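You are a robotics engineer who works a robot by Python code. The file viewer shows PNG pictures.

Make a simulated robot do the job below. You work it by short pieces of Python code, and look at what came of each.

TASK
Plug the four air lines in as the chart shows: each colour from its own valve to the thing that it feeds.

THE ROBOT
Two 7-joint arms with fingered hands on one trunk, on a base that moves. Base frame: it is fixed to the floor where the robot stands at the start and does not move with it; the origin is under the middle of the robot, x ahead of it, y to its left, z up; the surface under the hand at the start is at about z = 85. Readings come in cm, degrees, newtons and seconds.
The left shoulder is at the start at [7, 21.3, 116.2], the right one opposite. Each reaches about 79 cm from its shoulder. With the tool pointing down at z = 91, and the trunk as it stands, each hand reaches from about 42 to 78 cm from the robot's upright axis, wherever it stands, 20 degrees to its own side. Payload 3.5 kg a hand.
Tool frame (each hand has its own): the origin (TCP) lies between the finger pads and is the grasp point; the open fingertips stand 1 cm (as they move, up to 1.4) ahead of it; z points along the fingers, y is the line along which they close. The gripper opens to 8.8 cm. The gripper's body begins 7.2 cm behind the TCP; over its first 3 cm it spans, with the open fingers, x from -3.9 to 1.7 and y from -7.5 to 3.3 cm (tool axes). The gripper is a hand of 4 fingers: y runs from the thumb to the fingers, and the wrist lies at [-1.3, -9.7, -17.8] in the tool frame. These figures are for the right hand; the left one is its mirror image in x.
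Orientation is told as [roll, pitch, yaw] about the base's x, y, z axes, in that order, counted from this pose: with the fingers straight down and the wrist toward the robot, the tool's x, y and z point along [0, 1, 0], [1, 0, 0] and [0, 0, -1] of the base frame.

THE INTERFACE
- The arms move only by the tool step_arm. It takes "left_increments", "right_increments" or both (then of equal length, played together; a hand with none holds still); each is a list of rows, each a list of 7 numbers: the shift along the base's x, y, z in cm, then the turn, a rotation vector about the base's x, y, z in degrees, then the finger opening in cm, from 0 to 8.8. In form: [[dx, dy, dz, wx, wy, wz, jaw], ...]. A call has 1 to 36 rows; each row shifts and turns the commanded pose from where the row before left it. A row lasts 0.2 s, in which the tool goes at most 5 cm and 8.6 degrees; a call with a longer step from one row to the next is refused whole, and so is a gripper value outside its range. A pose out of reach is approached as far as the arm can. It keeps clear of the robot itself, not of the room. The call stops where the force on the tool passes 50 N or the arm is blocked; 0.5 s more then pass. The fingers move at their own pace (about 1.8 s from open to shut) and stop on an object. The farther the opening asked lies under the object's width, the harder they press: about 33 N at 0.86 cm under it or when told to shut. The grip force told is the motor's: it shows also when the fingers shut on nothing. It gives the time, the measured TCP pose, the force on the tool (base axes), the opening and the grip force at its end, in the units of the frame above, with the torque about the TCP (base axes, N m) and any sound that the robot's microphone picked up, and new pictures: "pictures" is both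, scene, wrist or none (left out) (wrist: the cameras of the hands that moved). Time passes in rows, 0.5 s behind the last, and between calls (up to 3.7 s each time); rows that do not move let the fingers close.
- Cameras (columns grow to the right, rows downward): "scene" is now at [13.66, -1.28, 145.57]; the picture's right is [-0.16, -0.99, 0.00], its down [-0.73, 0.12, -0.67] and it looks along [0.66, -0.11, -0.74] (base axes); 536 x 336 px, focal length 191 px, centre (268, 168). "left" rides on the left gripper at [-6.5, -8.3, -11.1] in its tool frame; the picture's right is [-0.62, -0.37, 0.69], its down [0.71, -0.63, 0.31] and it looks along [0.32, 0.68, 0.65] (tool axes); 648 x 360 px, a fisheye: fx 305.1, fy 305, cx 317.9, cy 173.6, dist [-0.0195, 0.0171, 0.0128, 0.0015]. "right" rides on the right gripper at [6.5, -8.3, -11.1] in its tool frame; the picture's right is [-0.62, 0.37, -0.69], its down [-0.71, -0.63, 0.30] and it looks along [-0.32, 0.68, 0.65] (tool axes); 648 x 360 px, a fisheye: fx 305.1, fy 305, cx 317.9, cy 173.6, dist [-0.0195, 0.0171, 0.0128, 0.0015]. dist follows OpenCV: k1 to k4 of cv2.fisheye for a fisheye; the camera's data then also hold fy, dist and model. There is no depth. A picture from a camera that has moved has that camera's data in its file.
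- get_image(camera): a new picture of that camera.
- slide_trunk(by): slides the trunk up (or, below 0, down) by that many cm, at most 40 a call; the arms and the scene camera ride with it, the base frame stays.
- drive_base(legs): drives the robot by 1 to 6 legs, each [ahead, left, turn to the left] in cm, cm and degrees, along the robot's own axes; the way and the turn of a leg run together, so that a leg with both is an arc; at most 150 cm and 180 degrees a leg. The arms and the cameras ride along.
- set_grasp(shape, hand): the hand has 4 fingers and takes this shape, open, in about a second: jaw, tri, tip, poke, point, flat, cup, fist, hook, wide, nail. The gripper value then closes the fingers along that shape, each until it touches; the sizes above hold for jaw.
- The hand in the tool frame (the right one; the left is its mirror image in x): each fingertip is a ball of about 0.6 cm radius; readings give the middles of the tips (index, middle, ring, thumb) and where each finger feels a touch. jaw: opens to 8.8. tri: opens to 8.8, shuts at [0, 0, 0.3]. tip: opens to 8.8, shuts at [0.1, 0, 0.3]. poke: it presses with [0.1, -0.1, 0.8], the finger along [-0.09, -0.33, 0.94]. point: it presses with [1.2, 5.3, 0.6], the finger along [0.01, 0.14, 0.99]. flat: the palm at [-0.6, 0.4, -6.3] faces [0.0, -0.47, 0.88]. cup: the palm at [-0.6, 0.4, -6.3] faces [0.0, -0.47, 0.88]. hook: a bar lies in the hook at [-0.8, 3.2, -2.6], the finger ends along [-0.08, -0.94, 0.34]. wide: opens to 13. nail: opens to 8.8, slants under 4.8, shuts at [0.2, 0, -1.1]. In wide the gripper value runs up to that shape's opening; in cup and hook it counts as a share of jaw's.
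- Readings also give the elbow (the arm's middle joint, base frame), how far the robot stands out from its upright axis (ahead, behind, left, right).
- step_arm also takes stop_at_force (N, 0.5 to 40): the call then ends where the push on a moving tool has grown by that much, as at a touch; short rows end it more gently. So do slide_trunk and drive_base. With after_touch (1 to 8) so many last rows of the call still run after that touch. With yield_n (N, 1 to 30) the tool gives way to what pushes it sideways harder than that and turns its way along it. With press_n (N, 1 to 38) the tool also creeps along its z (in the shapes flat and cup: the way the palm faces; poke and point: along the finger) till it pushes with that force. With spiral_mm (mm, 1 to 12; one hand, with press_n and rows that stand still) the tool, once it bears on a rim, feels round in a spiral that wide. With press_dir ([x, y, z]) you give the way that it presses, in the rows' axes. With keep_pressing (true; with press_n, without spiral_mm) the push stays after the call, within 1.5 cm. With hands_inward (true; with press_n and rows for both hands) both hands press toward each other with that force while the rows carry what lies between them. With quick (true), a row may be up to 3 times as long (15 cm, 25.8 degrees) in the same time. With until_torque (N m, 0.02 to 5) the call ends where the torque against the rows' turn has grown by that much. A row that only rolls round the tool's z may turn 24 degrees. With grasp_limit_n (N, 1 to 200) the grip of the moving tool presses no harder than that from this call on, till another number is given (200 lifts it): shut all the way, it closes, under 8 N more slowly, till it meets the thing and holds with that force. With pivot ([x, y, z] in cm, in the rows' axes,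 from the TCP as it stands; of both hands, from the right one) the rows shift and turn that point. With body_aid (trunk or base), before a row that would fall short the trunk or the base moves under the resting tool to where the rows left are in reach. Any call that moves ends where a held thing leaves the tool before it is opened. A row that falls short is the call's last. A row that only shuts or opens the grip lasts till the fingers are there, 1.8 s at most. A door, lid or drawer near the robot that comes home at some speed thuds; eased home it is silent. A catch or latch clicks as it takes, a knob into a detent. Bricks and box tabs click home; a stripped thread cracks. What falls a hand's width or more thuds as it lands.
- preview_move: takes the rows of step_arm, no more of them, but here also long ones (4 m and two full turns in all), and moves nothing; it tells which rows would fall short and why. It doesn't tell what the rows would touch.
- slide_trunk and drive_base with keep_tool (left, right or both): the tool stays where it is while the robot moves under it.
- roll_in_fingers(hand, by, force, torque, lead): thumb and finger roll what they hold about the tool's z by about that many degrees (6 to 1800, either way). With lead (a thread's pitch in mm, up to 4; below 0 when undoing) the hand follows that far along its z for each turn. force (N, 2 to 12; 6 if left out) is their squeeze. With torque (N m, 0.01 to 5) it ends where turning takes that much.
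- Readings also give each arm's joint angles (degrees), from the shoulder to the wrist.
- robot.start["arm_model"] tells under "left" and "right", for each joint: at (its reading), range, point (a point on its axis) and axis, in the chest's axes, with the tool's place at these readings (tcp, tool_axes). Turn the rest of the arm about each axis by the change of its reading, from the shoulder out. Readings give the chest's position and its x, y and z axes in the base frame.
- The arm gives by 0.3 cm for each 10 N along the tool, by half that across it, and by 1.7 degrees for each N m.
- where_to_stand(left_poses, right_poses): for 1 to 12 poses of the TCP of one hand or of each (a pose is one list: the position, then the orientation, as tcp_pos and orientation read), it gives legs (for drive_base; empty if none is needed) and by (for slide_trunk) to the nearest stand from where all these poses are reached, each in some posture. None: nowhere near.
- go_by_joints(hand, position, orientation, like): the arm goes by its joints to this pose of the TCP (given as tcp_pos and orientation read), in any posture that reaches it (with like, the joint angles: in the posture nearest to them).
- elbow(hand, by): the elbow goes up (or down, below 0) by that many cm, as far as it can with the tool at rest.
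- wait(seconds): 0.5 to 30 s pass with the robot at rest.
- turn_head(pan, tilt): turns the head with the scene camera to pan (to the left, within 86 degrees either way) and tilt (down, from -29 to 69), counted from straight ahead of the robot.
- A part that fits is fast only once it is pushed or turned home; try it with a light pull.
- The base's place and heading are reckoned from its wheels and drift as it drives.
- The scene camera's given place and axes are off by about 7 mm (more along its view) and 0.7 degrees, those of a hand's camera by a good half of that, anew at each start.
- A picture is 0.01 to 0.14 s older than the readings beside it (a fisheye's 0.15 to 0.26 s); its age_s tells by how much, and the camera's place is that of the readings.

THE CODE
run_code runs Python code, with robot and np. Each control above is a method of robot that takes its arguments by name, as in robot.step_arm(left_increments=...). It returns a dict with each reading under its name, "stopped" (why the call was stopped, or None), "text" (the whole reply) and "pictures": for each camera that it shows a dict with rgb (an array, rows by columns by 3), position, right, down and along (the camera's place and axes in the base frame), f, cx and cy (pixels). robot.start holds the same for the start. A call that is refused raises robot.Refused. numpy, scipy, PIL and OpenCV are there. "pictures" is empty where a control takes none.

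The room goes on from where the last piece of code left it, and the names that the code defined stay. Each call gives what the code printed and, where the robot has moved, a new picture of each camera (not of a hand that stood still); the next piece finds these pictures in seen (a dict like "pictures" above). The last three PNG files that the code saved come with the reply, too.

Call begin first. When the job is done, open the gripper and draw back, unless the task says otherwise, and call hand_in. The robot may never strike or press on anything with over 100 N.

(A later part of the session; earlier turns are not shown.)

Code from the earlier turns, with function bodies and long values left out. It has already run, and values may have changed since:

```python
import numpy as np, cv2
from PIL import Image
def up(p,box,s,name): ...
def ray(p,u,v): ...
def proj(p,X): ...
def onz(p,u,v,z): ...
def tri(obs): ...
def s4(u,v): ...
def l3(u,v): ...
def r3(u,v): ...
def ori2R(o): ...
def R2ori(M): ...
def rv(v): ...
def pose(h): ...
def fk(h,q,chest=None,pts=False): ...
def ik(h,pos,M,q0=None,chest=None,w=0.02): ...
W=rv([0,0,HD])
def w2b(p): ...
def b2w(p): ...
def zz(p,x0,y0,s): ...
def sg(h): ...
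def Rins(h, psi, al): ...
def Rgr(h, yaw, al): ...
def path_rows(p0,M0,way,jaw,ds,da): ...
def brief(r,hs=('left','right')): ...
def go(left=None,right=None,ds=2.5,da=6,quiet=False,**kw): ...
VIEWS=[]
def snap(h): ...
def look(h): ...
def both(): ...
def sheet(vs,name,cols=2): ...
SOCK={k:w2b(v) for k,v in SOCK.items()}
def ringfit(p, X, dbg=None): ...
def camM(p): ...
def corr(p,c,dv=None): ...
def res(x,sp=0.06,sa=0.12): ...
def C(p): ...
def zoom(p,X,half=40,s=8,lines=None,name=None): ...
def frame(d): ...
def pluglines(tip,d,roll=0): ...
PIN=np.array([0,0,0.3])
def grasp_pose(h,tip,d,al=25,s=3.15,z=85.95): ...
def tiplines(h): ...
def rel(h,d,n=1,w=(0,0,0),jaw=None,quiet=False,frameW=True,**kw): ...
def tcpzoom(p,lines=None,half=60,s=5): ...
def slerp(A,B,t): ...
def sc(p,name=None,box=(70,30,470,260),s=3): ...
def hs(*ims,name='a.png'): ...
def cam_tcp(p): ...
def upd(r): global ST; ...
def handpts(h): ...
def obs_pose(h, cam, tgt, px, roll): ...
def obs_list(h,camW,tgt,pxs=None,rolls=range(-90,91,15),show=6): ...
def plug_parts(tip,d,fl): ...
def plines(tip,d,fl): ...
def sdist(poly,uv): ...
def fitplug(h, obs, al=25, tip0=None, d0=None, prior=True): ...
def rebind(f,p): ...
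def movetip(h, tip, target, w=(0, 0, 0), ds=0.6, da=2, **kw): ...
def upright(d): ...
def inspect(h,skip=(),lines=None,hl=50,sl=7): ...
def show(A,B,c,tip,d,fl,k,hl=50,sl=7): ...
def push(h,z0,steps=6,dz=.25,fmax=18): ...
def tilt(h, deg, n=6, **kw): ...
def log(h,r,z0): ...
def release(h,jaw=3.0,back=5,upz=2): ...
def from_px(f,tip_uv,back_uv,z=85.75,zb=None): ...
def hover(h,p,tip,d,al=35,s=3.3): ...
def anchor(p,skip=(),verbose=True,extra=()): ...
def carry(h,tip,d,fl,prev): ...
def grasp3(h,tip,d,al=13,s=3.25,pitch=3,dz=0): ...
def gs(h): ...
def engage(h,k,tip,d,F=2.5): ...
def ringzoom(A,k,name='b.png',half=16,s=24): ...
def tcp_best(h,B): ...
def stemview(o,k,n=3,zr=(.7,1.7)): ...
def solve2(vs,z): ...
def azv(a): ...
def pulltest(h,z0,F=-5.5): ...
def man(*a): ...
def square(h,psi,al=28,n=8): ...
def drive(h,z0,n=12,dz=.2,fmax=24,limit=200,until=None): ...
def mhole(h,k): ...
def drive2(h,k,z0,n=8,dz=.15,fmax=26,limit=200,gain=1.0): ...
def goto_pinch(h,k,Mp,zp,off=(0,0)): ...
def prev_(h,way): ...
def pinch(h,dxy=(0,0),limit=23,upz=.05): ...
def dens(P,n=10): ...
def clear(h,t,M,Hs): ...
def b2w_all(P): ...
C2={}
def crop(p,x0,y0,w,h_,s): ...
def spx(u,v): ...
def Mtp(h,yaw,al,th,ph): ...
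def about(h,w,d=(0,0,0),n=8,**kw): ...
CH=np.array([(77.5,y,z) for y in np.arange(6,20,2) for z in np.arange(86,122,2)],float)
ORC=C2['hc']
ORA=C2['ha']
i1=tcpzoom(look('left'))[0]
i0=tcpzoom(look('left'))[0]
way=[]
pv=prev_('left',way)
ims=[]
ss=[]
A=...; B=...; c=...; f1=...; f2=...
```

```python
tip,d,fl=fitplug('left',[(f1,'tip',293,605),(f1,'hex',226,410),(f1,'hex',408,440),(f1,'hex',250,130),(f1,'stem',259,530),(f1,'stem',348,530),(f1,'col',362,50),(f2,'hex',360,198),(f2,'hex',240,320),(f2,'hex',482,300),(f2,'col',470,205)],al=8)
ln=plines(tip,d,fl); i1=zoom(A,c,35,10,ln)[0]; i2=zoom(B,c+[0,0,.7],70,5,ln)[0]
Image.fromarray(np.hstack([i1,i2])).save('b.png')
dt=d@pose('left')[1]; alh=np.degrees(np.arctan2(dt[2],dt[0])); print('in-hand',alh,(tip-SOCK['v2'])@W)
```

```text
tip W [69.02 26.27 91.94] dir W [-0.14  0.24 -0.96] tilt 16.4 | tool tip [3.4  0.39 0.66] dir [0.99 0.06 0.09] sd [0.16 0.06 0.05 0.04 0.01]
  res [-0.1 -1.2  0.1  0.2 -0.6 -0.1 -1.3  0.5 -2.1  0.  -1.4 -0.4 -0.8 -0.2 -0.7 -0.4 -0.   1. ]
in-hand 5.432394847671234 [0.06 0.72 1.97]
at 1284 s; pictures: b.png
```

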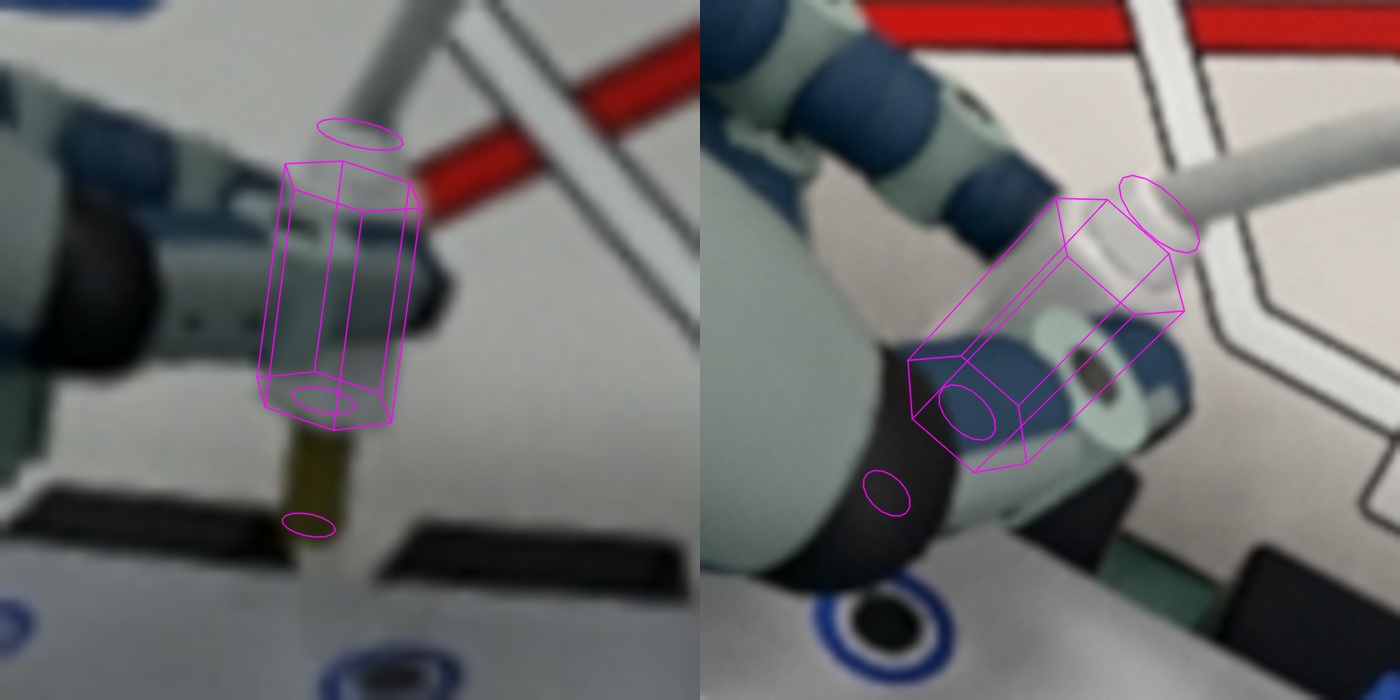

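```python
t0,M0=pose('left'); pin=t0+M0@PIN
M=Rins('left',22,3)
way=[(pin-M@PIN+[0,0,.3],M)]
pv=prev_('left',way+[(SOCK['v2']+[0,0,2.6]-M@PIN,M)]);print(pv)
RH=b2w_all(pose('right')[0]+handpts('right')@pose('right')[1].T); print(clear('left',*way[0],[RH]))
ims=[tcpzoom(snap('left'))[0]]
if pv.startswith('every'):
    r=go(left=way,ds=1,da=3,stop_at_force=4);gs('left');ims.append(tcpzoom(snap('left'))[0])
    upd(robot.wait(seconds=2));ims.append(tcpzoom(snap('left'))[0])
    A,B,f1,f2,c=inspect('left',hl=25,sl=14)
    Image.fromarray(np.hstack([cv2.resize(i,(400,400)) for i in ims])).save('b.png')
    Image.fromarray(np.hstack([crop(A,80,220,200,140,4),crop(C(snap('scene')),150,100,140,94,6)[:560]])).save('l.png')
```

```text
every row is in reach
[9.0]
  left W [69.14 25.4  95.44] ori [-87.1, 0.1, 58.3] F [-0.9, 0.7, -0.7] M [0.03, 0.01, -0.04] w 0.86 g 11.2
   left_touch [[0.05, 0.93, 0.23], None, None, [-0.1, -0.67, 0.28]]
   grip 11.2 w 0.86 tips [[-0.08, 1.17, 0.22], [0.08, -1.11, 0.31]] touch [[0.05, 0.93, 0.23], [-0.1, -0.67, 0.28]]
anchor right [('v2', [-0.5, -0.6], 0.38)] corr [-0.01 -0.03 -0.04 -0.05  0.04 -0.01]
anchor left [] corr [0. 0. 0. 0. 0. 0.]
at 1295 s; pictures: scene, left, a.png, b.png, l.png
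```

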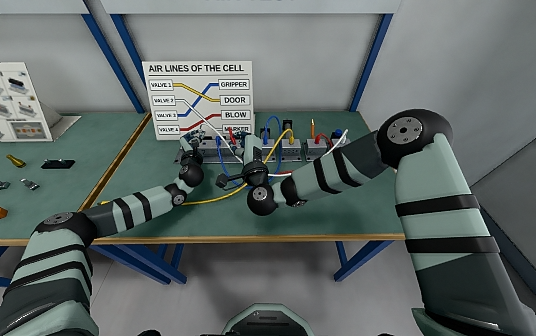

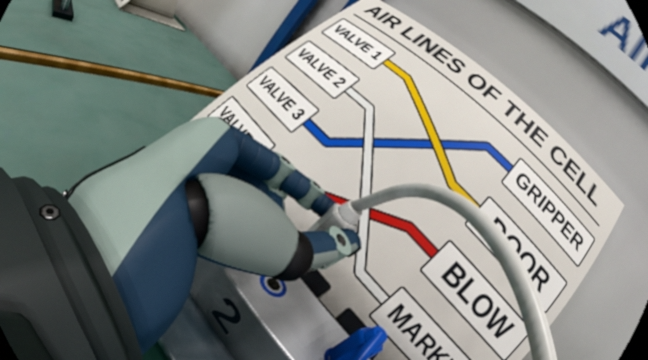

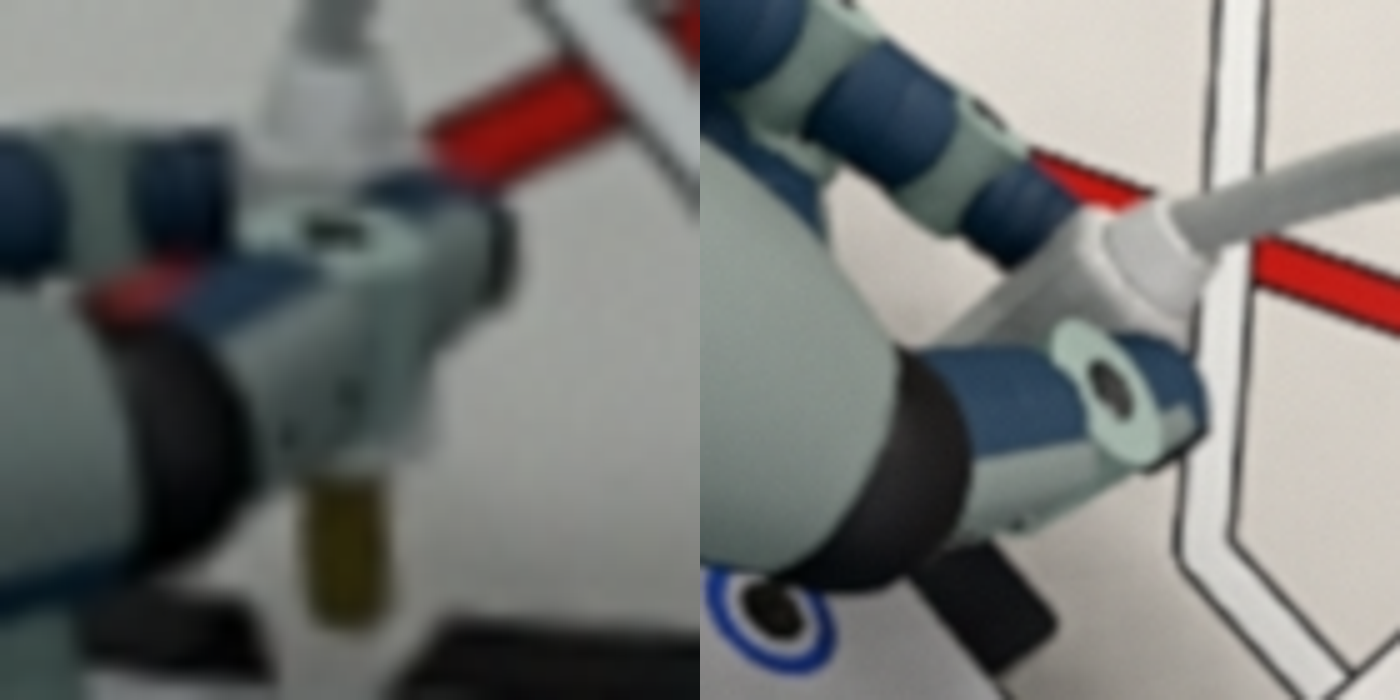

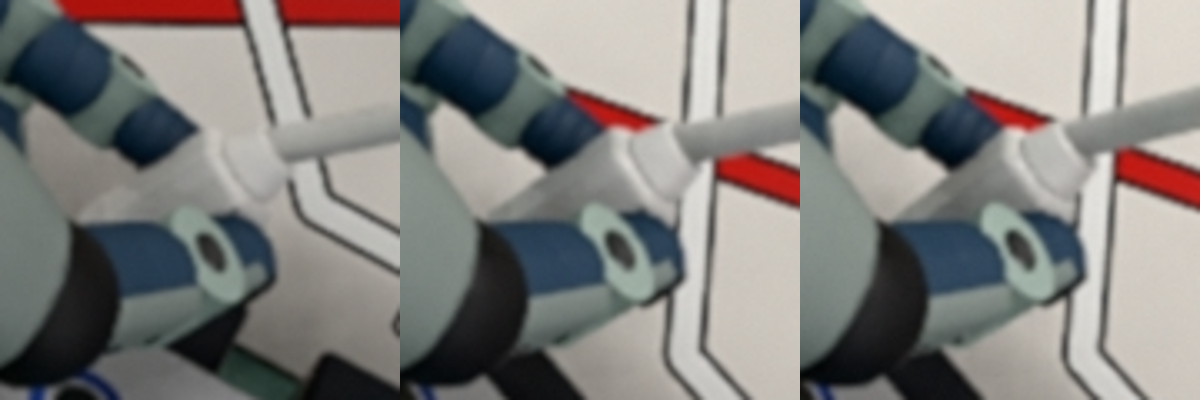

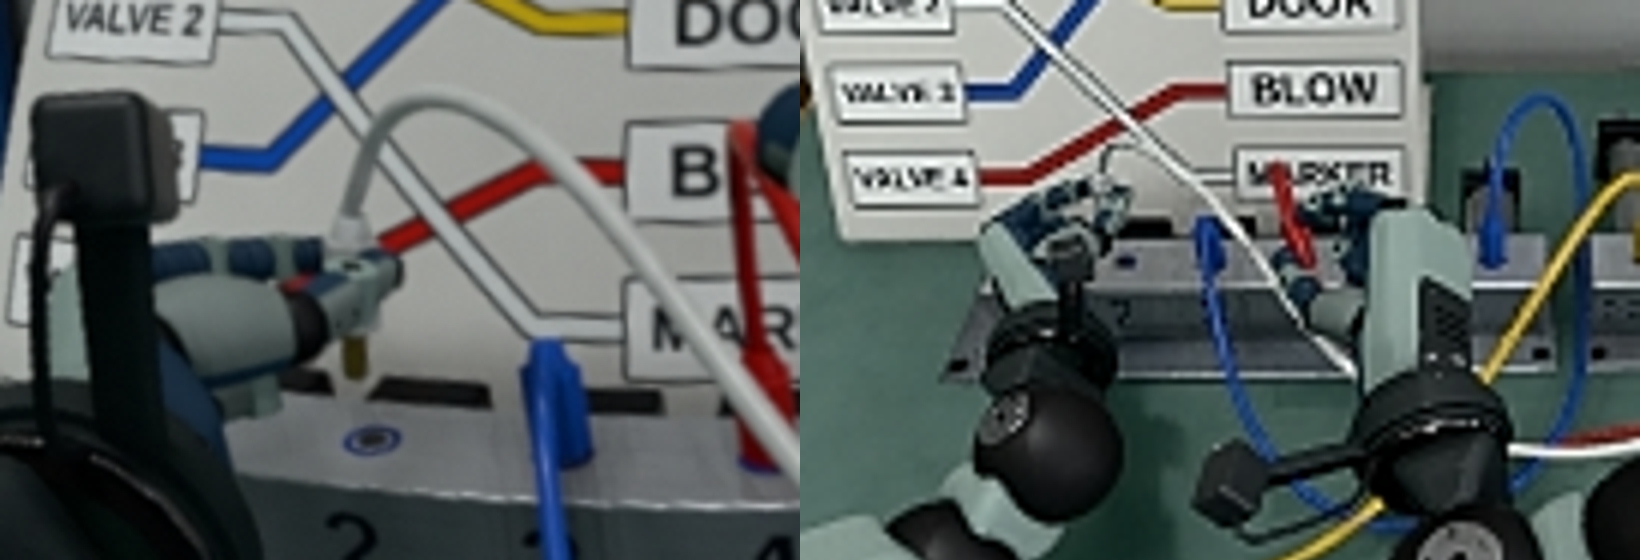

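```python
tip,d,fl=fitplug('left',[(f1,'tip',347,612),(f1,'hex',436,440),(f1,'hex',233,165),(f1,'hex',425,165),(f1,'stem',302,540),(f1,'stem',392,540),(f1,'col',332,60),(f2,'hex',378,212),(f2,'hex',250,332),(f2,'hex',490,330),(f2,'col',487,228)],al=4)
print((tip-SOCK['v2'])@W)
r=movetip('left',tip,SOCK['v2']+[0,0,.7],(0,0,0),stop_at_force=4);upd(robot.wait(seconds=.5))
va=stemview('right','v2',zr=(.9,1.6))
ORF=C2['hf']
wayF=[(w2b(np.array([57,6,108.5])),slerp(ORA[1],ORF[1],.4)),(w2b(np.array([64,3.5,110])),slerp(ORA[1],ORF[1],.75)),ORF]
pv=prev_('right',wayF);print(pv)
i0=tcpzoom(snap('left'))[0]
if pv.startswith('every'):
    r=go(right=wayF,ds=1.2,da=3,stop_at_force=5);upd(robot.wait(seconds=.5))
    vb=stemview('right','v2',zr=(.9,1.6))
    e,s_=solve2([va,vb],.7)
    hs(va['im'],vb['im'])
    Image.fromarray(np.hstack([i0,tcpzoom(snap('left'))[0]])).save('b.png')
```

```text
tip W [68.82 25.54 92.14] dir W [-0.04  0.1  -0.99] tilt 6.2 | tool tip [ 3.3  -0.01 -0.2 ] dir [ 1.    0.08 -0.03] sd [0.23 0.07 0.06 0.05 0.01]
  res [ 1.   0.8  0.5 -0.1  0.1 -1.4 -0.2 -1.  -2.1 -0.4  1.7 -0.8  1.2  0.1  1.9 -0.1 -0.1  1.3]
[-0.13 -0.    2.17]
  left W [69.22 25.58 93.99] ori [-87.1, 0.1, 58.3] F [0.2, -1.0, -0.3] M [-0.01, 0.03, 0.0] w 0.86 g 11.0
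   left_touch [[0.0, 0.89, 0.32], None, None, [-0.01, -0.76, 0.28]]
 view az 28 el 29 ring -0.023 1.4 stem at z=0.9 0.885 lean 40.3
every row is in reach
  right W [ 69.65   2.68 108.56] ori [58.0, -41.4, 18.1] F [0.8, 0.2, -0.7] M [0.04, 0.0, 0.0] w 1.01 g 0.0
   left_touch [[0.03, 0.73, 0.27], None, None, [0.0, -0.74, 0.29]]
 view az 77 el 32 ring 0.238 1.85 stem at z=0.9 1.108 lean -30.7
tip offset W [ 1.22 -0.15] top leans W (deg) [-55. -85.]
at 1312 s; pictures: scene, right, left, a.png, b.png
```

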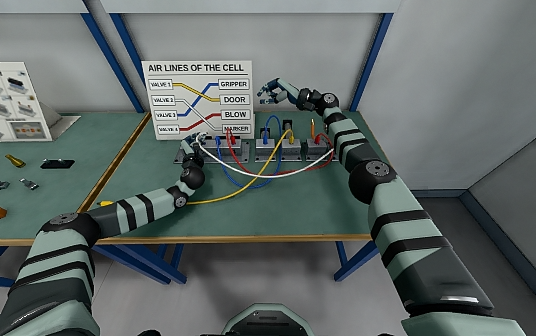

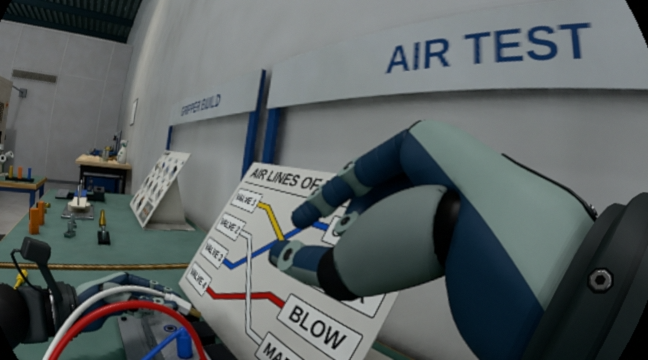

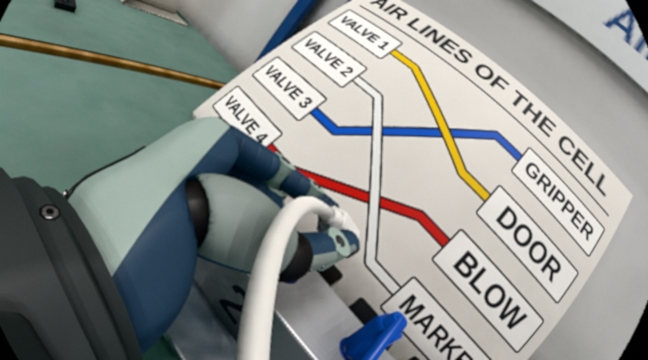

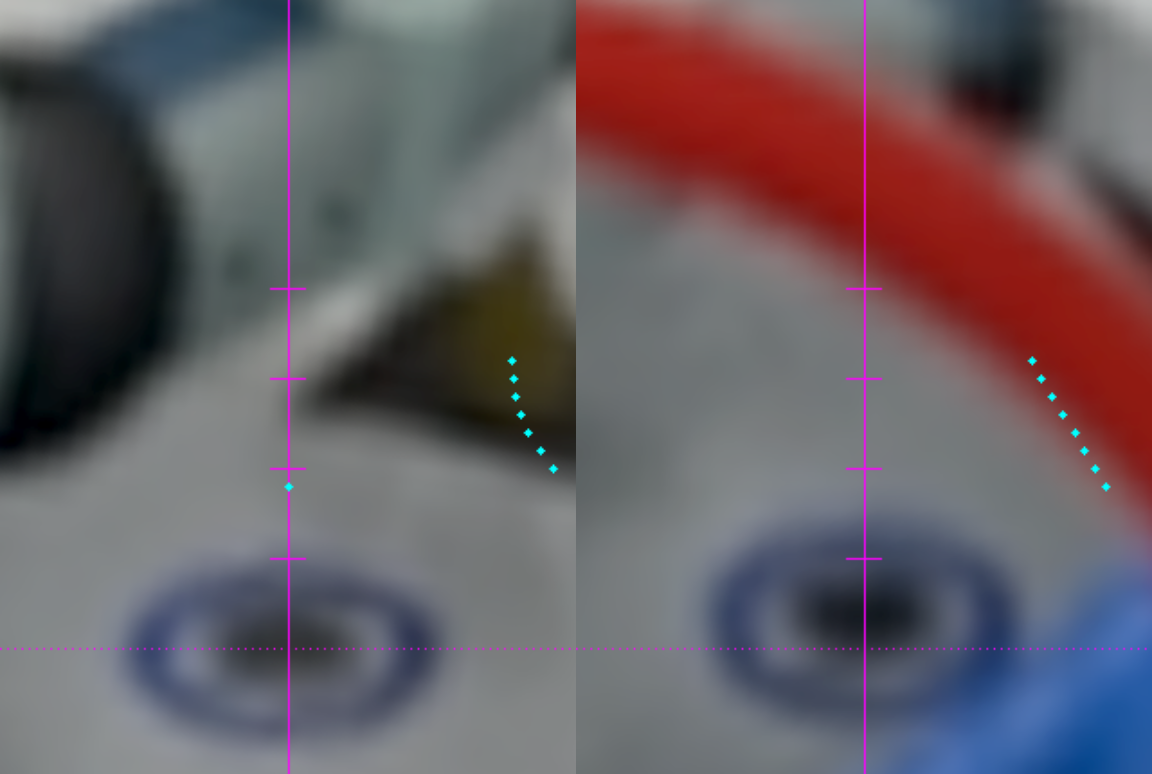

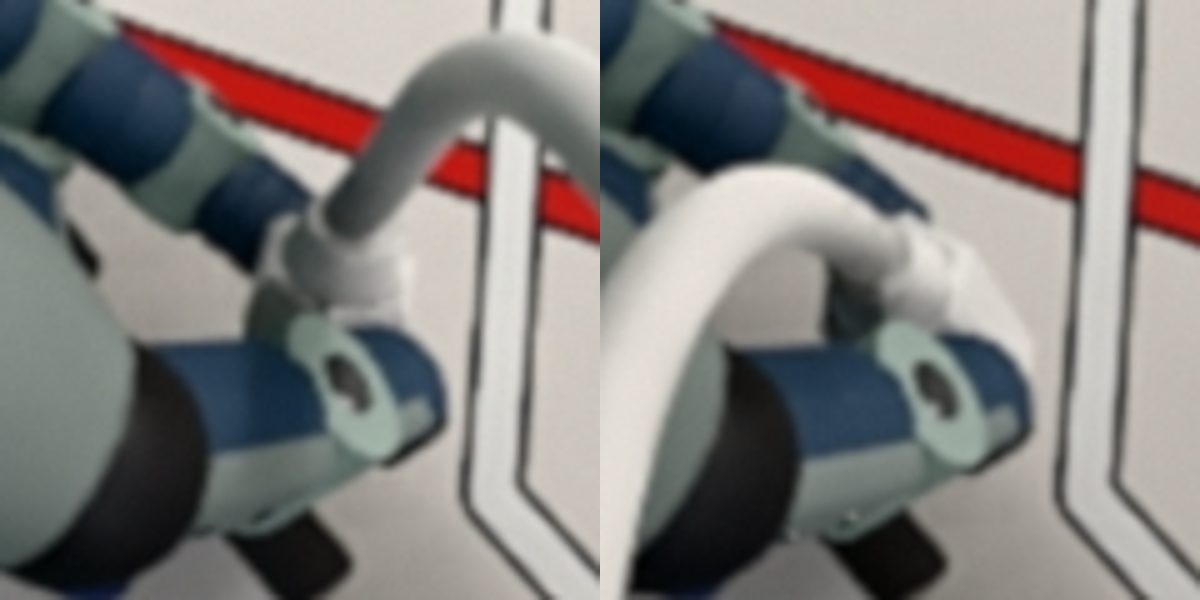

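```python
Mg=Rgr('left',-10,30)
way=[(w2b(np.array([63,28.5,97.])),Rins('left',55,18)),(w2b(np.array([56,32,95.])),Rins('left',85,35)),(w2b(np.array([53,35,92.])),Rins('left',97,75)),(w2b(np.array([52.5,35.5,89.5])),Mg)]
pv=prev_('left',way);print(pv)
ims=[]
if pv.startswith('every'):
  for w_ in way:
    r=go(left=w_,ds=1.3,da=5,stop_at_force=4,quiet=True);gs('left')
    ims.append(tcpzoom(snap('left'))[0])
    if r['stopped']: print(r['stopped']);break
  hs(*[cv2.resize(i,(400,400)) for i in ims])
Image.fromarray(snap('scene')['rgb'][70:260,90:470]).resize((1520,760),Image.BICUBIC).save('s.png')
```

```text
every row is in reach
   grip 10.5 w 0.82 tips [[-0.08, 1.17, 0.22], [0.06, -1.14, 0.4]] touch [[0.02, 0.75, 0.28], [-0.02, -0.66, 0.32]]
   grip 11.2 w 0.82 tips [[-0.08, 1.17, 0.22], [0.07, -0.93, 0.28]] touch [[0.01, 0.8, 0.33], [0.0, -0.61, 0.21]]
   grip 11.5 w 0.82 tips [[-0.08, 1.17, 0.22], [-0.06, -0.98, 0.39]] touch [[-0.06, 0.77, 0.29], [0.03, -0.69, 0.31]]
   grip 10.8 w 0.82 tips [[-0.08, 1.17, 0.22], [-0.06, -0.98, 0.39]] touch [[0.0, 0.79, 0.32], [-0.04, -0.77, 0.3]]
at 1329 s; pictures: scene, left, a.png, s.png
```

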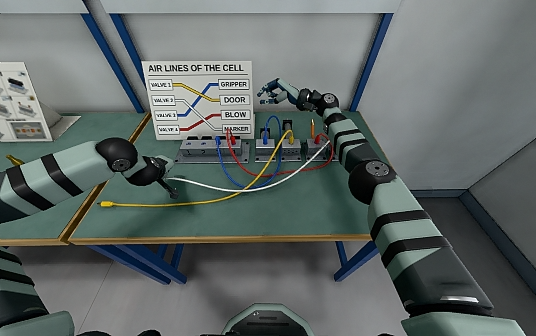

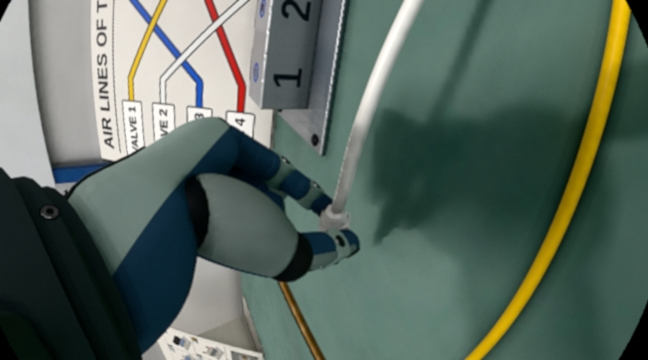

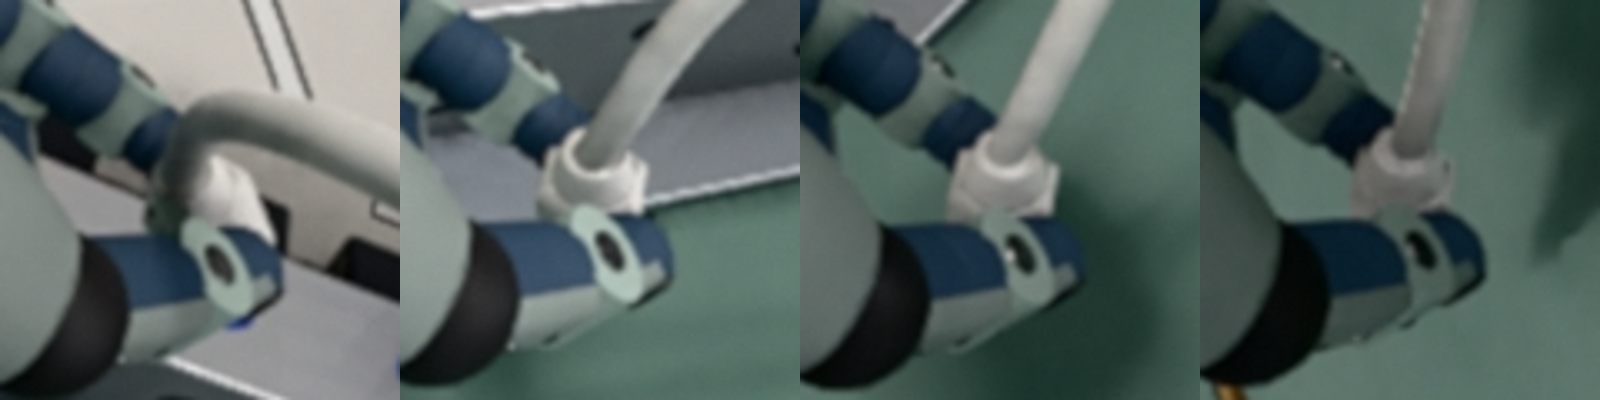

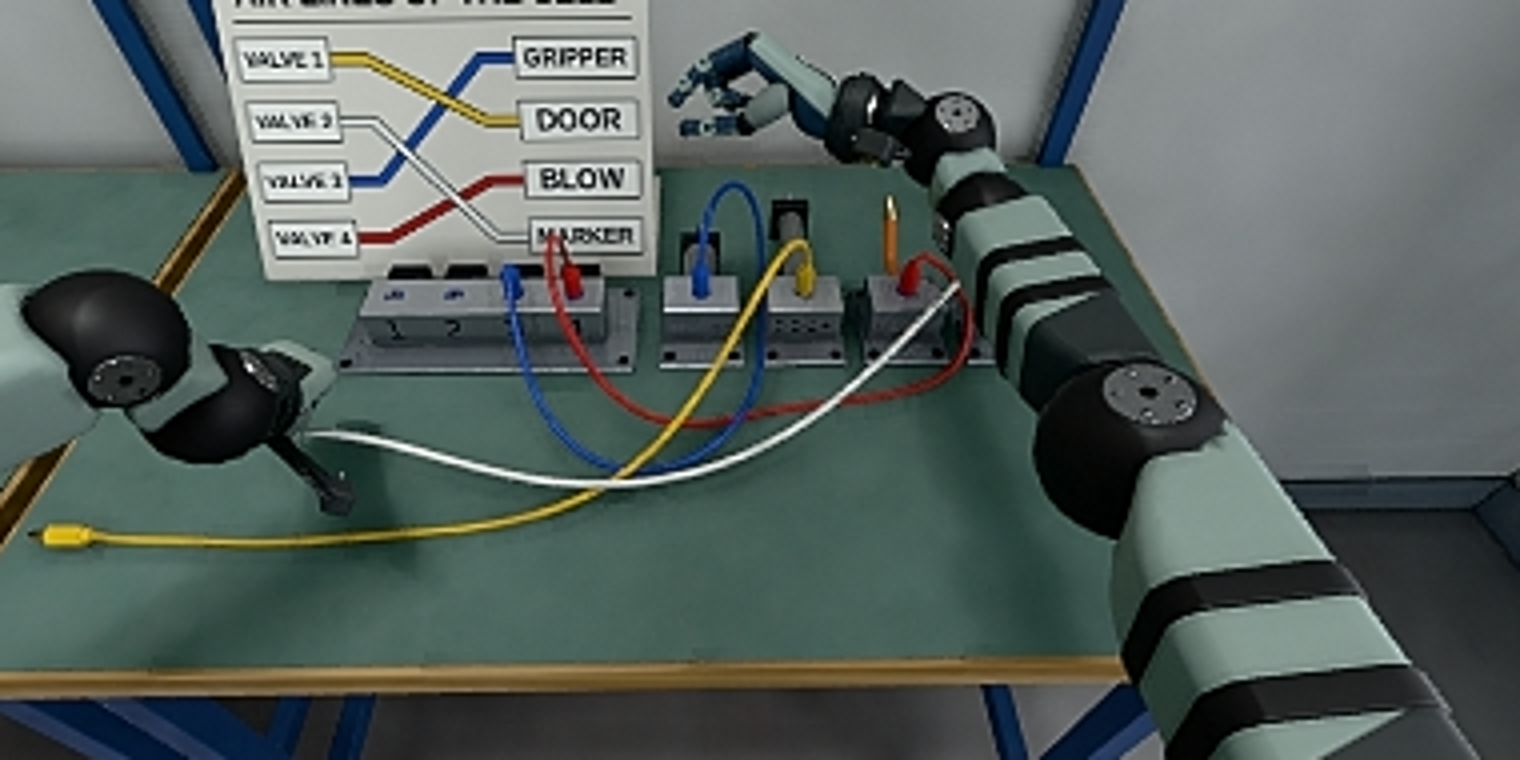

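```python
r=rel('left',[0,0,0],2,grasp_limit_n=12,quiet=True)
r=rel('left',[0,-.5,-3.8],24,stop_at_force=2.5);gs('left')
if r['left_tcp_pos'][2]>86.5: r=rel('left',[0,-.3,86.0-r['left_tcp_pos'][2]],8,stop_at_force=3);gs('left')
r=rel('left',[0,0,.1],1,quiet=True)
r=rel('left',[0,0,0],4,jaw=3.0,quiet=True);gs('left')
r=rel('left',[0,0,3],4,quiet=True,stop_at_force=4)
r=go(left=(w2b(np.array([54,33.5,96.5])),Rgr('left',-8,10)),stop_at_force=5)
p=anchor(look('left'))
im,f1=zoom(p,w2b(np.array([52.5,35.5,85.7])),50,8,None,'b.png')
```

```text
left W [52.57 35.02 86.05] ori [29.9, -0.2, -19.6] F [-0.1, -0.2, 1.8] M [0.01, -0.01, 0.02] w 0.9 g 7.2
  STOPPED stopped in row 24 (left hand): the force on the tool changed by as much as was asked; the commanded pose now lies on the row's line, as far along as the tool got
   left_touch [[-0.06, 0.86, 0.44], None, None, [0.02, -0.6, 0.38]]
   grip 7.2 w 0.9 tips [[-0.08, 1.19, 0.47], [-0.06, -0.98, 0.39]] touch [[-0.06, 0.86, 0.44], [0.02, -0.6, 0.38]]
   grip 0.0 w 2.96 tips [[0.01, 2.15, 0.28], [-0.08, -2.18, 0.28]] touch []
  left W [53.99 33.4  96.77] ori [10.0, -0.5, -17.4] F [-0.1, 1.1, 0.1] M [0.0, -0.02, -0.01] w 3.0 g 0.1
anchor left [('v1', [-0.3, -2.0], 0.55), ('v2', [-0.3, -1.7], 0.55)] corr [-0.05  0.13 -0.06  0.03  0.05  0.06]
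at 1343 s; pictures: scene, left, b.png
```

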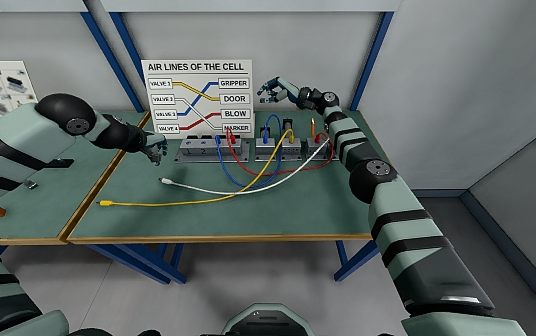

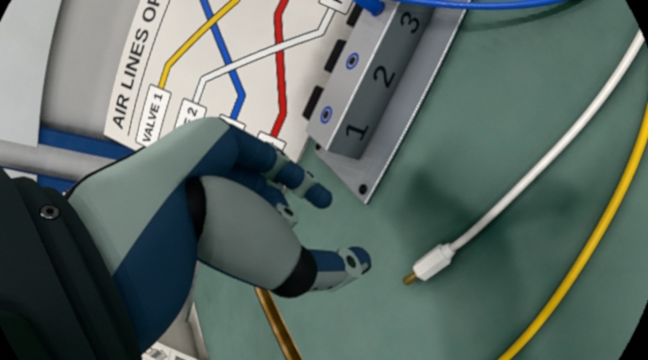

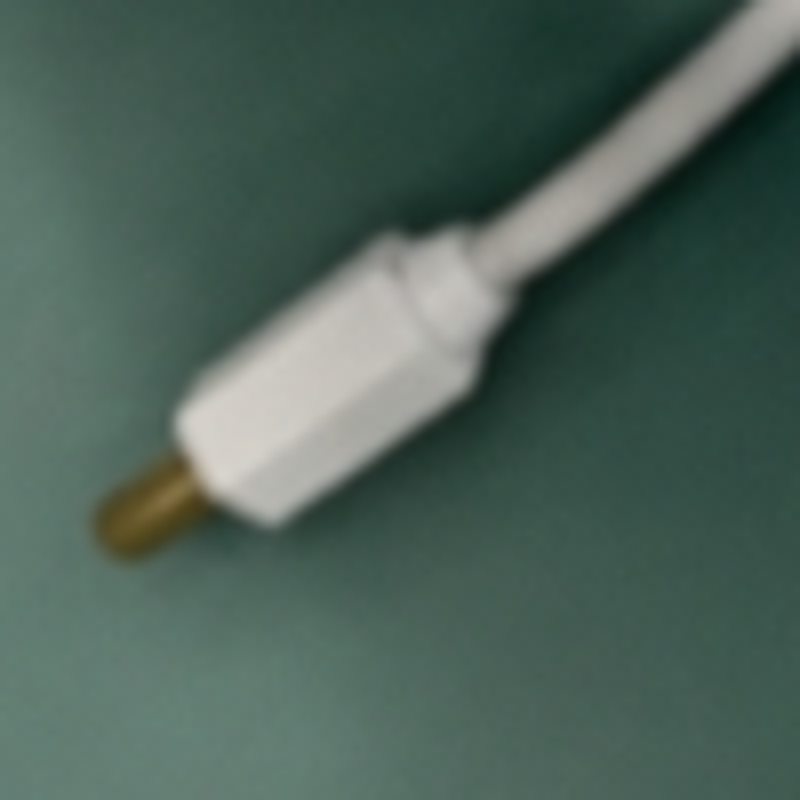

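```python
tipP,dP=from_px(f1,(108,538),(492,260))
gp,gM=hover('left',p,tipP,dP,al=33,s=3.1)
e=(gp-.5*(pose('left')[0]+cam_tcp(VIEWS[-1])[0]))@W; print(e)
r=rel('left',[e[0]+.08,e[1],-1.9],4,stop_at_force=4,quiet=True)
r=rel('left',[0,0,-1.1],11,stop_at_force=2.5)
r=rel('left',[0,0,.05],2,quiet=True)
for jw,lim in [(0.7,9),(0.7,16),(0.4,16),(0.4,22)]:
    r=rel('left',[0,0,0],5,jaw=jw,grasp_limit_n=lim,quiet=True);print(jw,lim,end='');gs('left')
Image.fromarray(tcpzoom(look('left'))[0]).save('b.png')
```

```text
tip [54.13 38.7  85.75] dir [0.27 0.96 0.  ] len 5.27
grasp [53.23 35.57 85.97] -15.9
  left W [53.32 35.73 88.14] ori [32.8, 0.5, -25.4] F [-0.8, -0.3, -0.4] M [0.01, -0.02, 0.04] w 3.0 g 0.0
[105.9, 62.5, 71.0, 112.8, 63.1, 39.3, -74.2]
[-0.05 -0.11 -2.21]
  left W [53.2  35.61 85.88] ori [32.8, 0.4, -25.4] F [-0.1, 1.0, 1.3] M [-0.02, -0.03, 0.01] w 2.98 g 0.2
  STOPPED stopped in row 6 (left hand): the force on the tool changed by as much as was asked; the commanded pose now lies on the row's line, as far along as the tool got
   left_touch [[-0.17, 2.26, 1.02], None, None, None]
0.7 9   grip 4.2 w 1.43 tips [[0.05, 1.16, 0.3], [-0.06, -1.47, 0.24]] touch [[0.06, 0.92, 0.41], [-0.12, -0.92, 0.32]]
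0.7 16   grip 7.1 w 1.24 tips [[0.1, 1.11, 0.4], [0.0, -1.29, 0.16]] touch [[0.06, 0.84, 0.37], [-0.14, -0.91, 0.32]]
0.4 16   grip 7.3 w 1.24 tips [[0.1, 1.11, 0.4], [0.0, -1.29, 0.16]] touch [[0.02, 0.88, 0.4], [-0.07, -0.9, 0.33]]
0.4 22   grip 9.6 w 1.35 tips [[0.05, 1.12, 0.31], [0.0, -1.12, 0.1]] touch [[0.0, 0.83, 0.33], [-0.12, -0.74, 0.26]]
at 1356 s; pictures: scene, left, a.png, b.png
```

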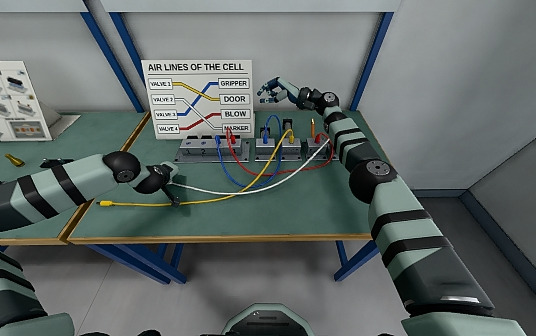

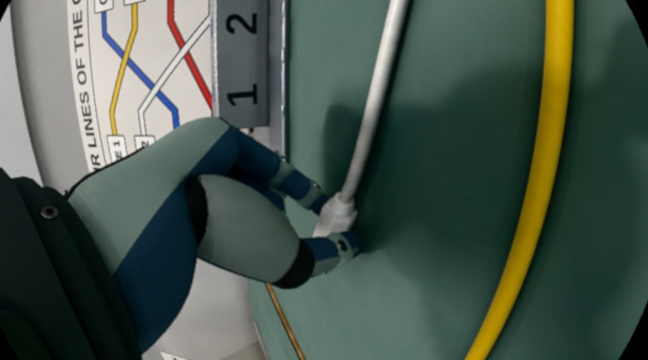

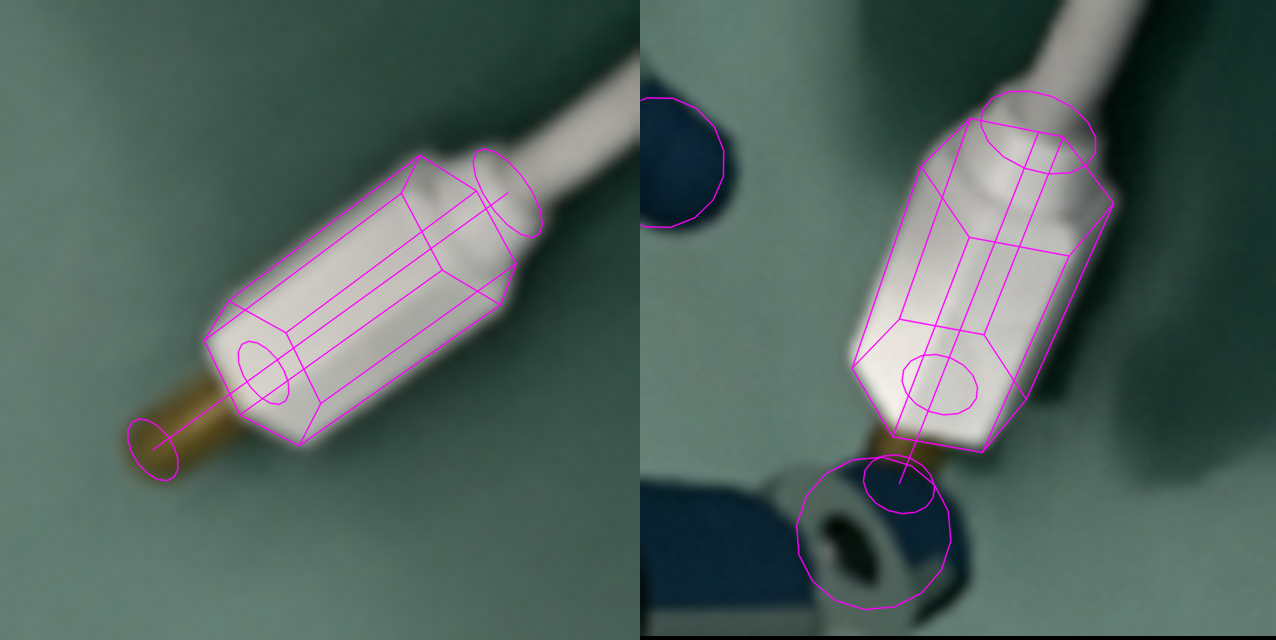

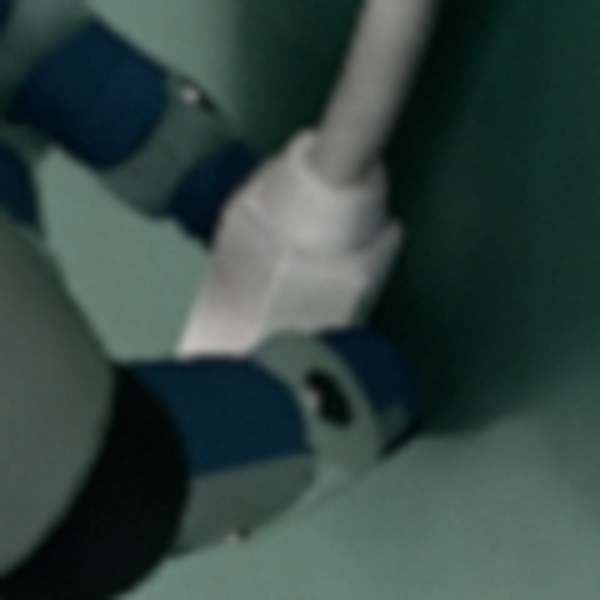

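```python
from PIL import Image
for c in ['scene','left','right']:
    r=robot.get_image(camera=c)
    p=r['pictures'][c] if 'pictures' in r else r
    im=Image.fromarray(p['rgb']); im=im.resize((im.width*2,im.height*2),Image.BICUBIC); im.save(f'cur_{c}.png')
gs('left')
```

```text
grip 9.8 w 1.35 tips [[0.05, 1.12, 0.31], [0.0, -1.12, 0.1]] touch [[-0.02, 0.82, 0.27], [-0.11, -0.84, 0.23]]
at 1356 s; pictures: cur_scene.png, cur_left.png, cur_right.png
```

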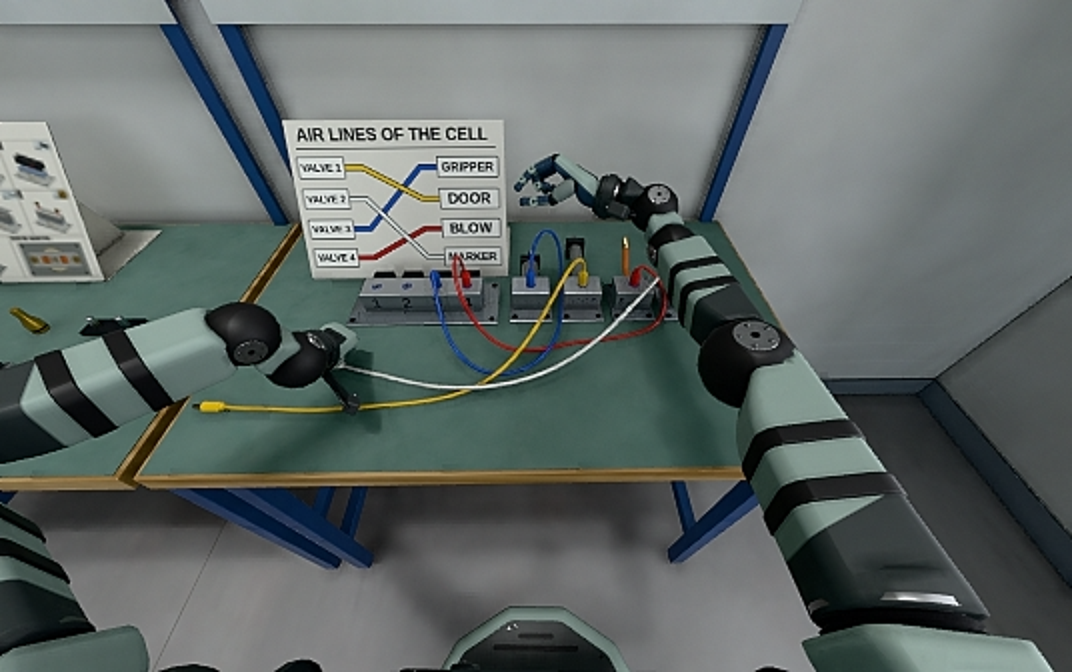

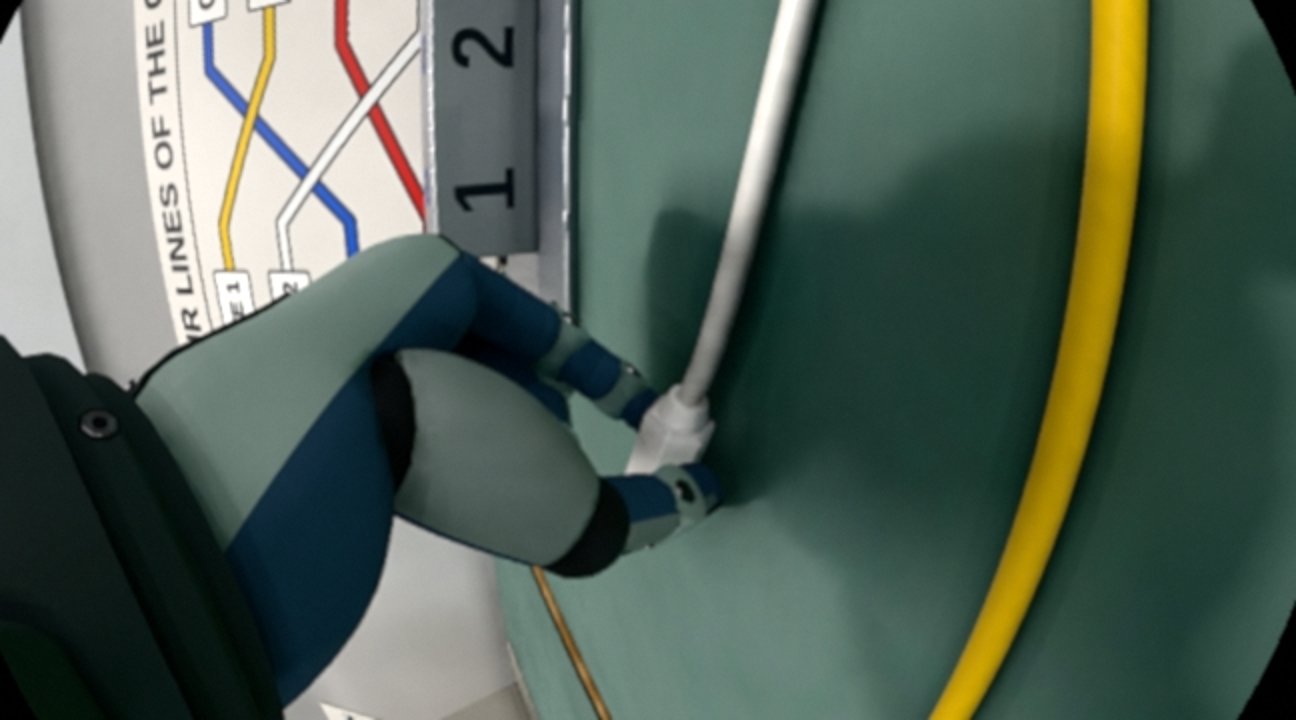

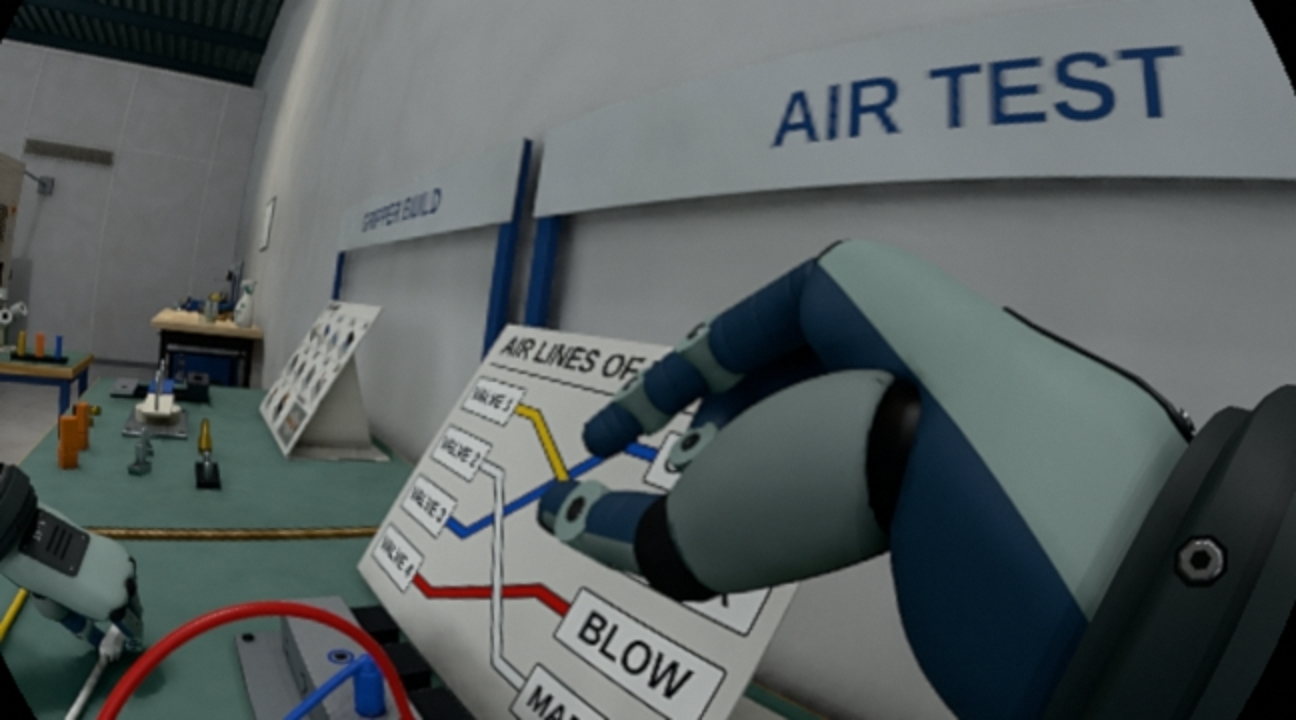

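```python
h='left'
r=rel(h,[0,0,0],3,jaw=1.1,quiet=True);gs(h)
r=rel(h,[0,0,0],3,jaw=1.1,grasp_limit_n=200,quiet=True);gs(h)
upd(robot.wait(seconds=1));gs(h)
r=rel(h,[0,0,0],3,jaw=0.78,quiet=True);gs(h)
for i in range(3):
    upd(robot.wait(seconds=.7));gs(h)
print(r['text'])
hs(tcpzoom(snap(h))[0])
```

```text
grip 1.9 w 1.1 tips [[-0.02, 1.07, 0.38], [0.0, -1.41, 0.23]] touch [[-0.07, 0.83, 0.48], [-0.16, -0.87, 0.48]]
   grip 3.7 w 1.22 tips [[0.04, 1.16, 0.46], [0.05, -1.4, 0.25]] touch [[-0.05, 0.9, 0.41], [-0.13, -0.9, 0.36]]
   grip 2.5 w 1.16 tips [[0.04, 1.16, 0.46], [-0.01, -1.32, 0.27]] touch [[-0.02, 0.92, 0.39], [-0.04, -0.88, 0.29]]
   grip 6.8 w 1.12 tips [[0.03, 1.13, 0.28], [-0.03, -1.21, 0.27]] touch [[0.02, 0.79, 0.36], [-0.14, -0.79, 0.3]]
   grip 5.6 w 1.05 tips [[-0.08, 1.1, 0.42], [0.11, -1.22, 0.21]] touch [[0.0, 0.92, 0.43], [-0.12, -0.79, 0.26]]
   grip 5.0 w 1.12 tips [[-0.08, 1.1, 0.42], [0.11, -1.22, 0.21]] touch [[0.05, 0.74, 0.35], [-0.04, -0.79, 0.4]]
   grip 3.8 w 0.95 tips [[-0.08, 1.1, 0.42], [-0.02, -1.38, 0.35]] touch [[-0.01, 0.82, 0.36], [-0.11, -0.8, 0.4]]
time: 1360.5
left_tcp_pos: [71.58, 32.2, 85.91]
left_orientation: [32.8, 0.4, -25.4]
left_force: [-0.2, 0.6, 0.1]
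left_mean force: [0.18, 0.3, 0.82]
left_moment: [0.01, 0.03, 0.01]
left_width: 1.12
left_grip_force: 6.8
left_shape: tip
left_fingertips: [[0.03, 1.13, 0.28], [0.74, -0.2, -4.88], [2.11, -0.31, -5.48], [-0.03, -1.21, 0.27]]
left_touch: [[0.02, 0.79, 0.36], -, -, [-0.14, -0.79, 0.3]]
left_joint angles: [103.4, 62.1, 68.9, 112.2, 58.7, 41.6, -75.6]
left_elbow: [43.16, 47.56, 112.63]
right_tcp_pos: [82.46, -2.9, 108.82]
right_orientation: [58.0, -41.4, 18.1]
right_force: [-0.5, -0.4, -0.5]
right_mean force: [-0.03, -0.14, -0.14]
right_moment: [-0.01, -0.02, -0.01]
right_width: 1.01
right_grip_force: 0.0
right_shape: tip
right_fingertips: [[0.13, 1.03, 0.34], [-0.88, -0.37, -3.94], [-2.19, -0.56, -4.72], [-0.09, -1.27, 0.29]]
right_joint angles: [87.3, 5.2, 80.0, 18.1, -26.8, -54.2, -28.2]
right_elbow: [45.75, -21.03, 108.01]
left joints allow a turn about the tool's z of: [190.0, -20.0]
trunk travel left (down, up): [-66.3, 17.7]
robot x, y, heading: [13.24, 5.88, -9.6]
stands out: [75.0, 26.5, 53.4, 27.6]
chest position: [13.63, 5.84, 109.99]
chest axes: [[0.9862, -0.1654, -0.0037], [0.1654, 0.9862, -0.0011], [0.0038, 0.0004, 1.0]]
head pan, tilt: [0.1, 48.0]
at 1363 s; pictures: scene, left, a.png
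```

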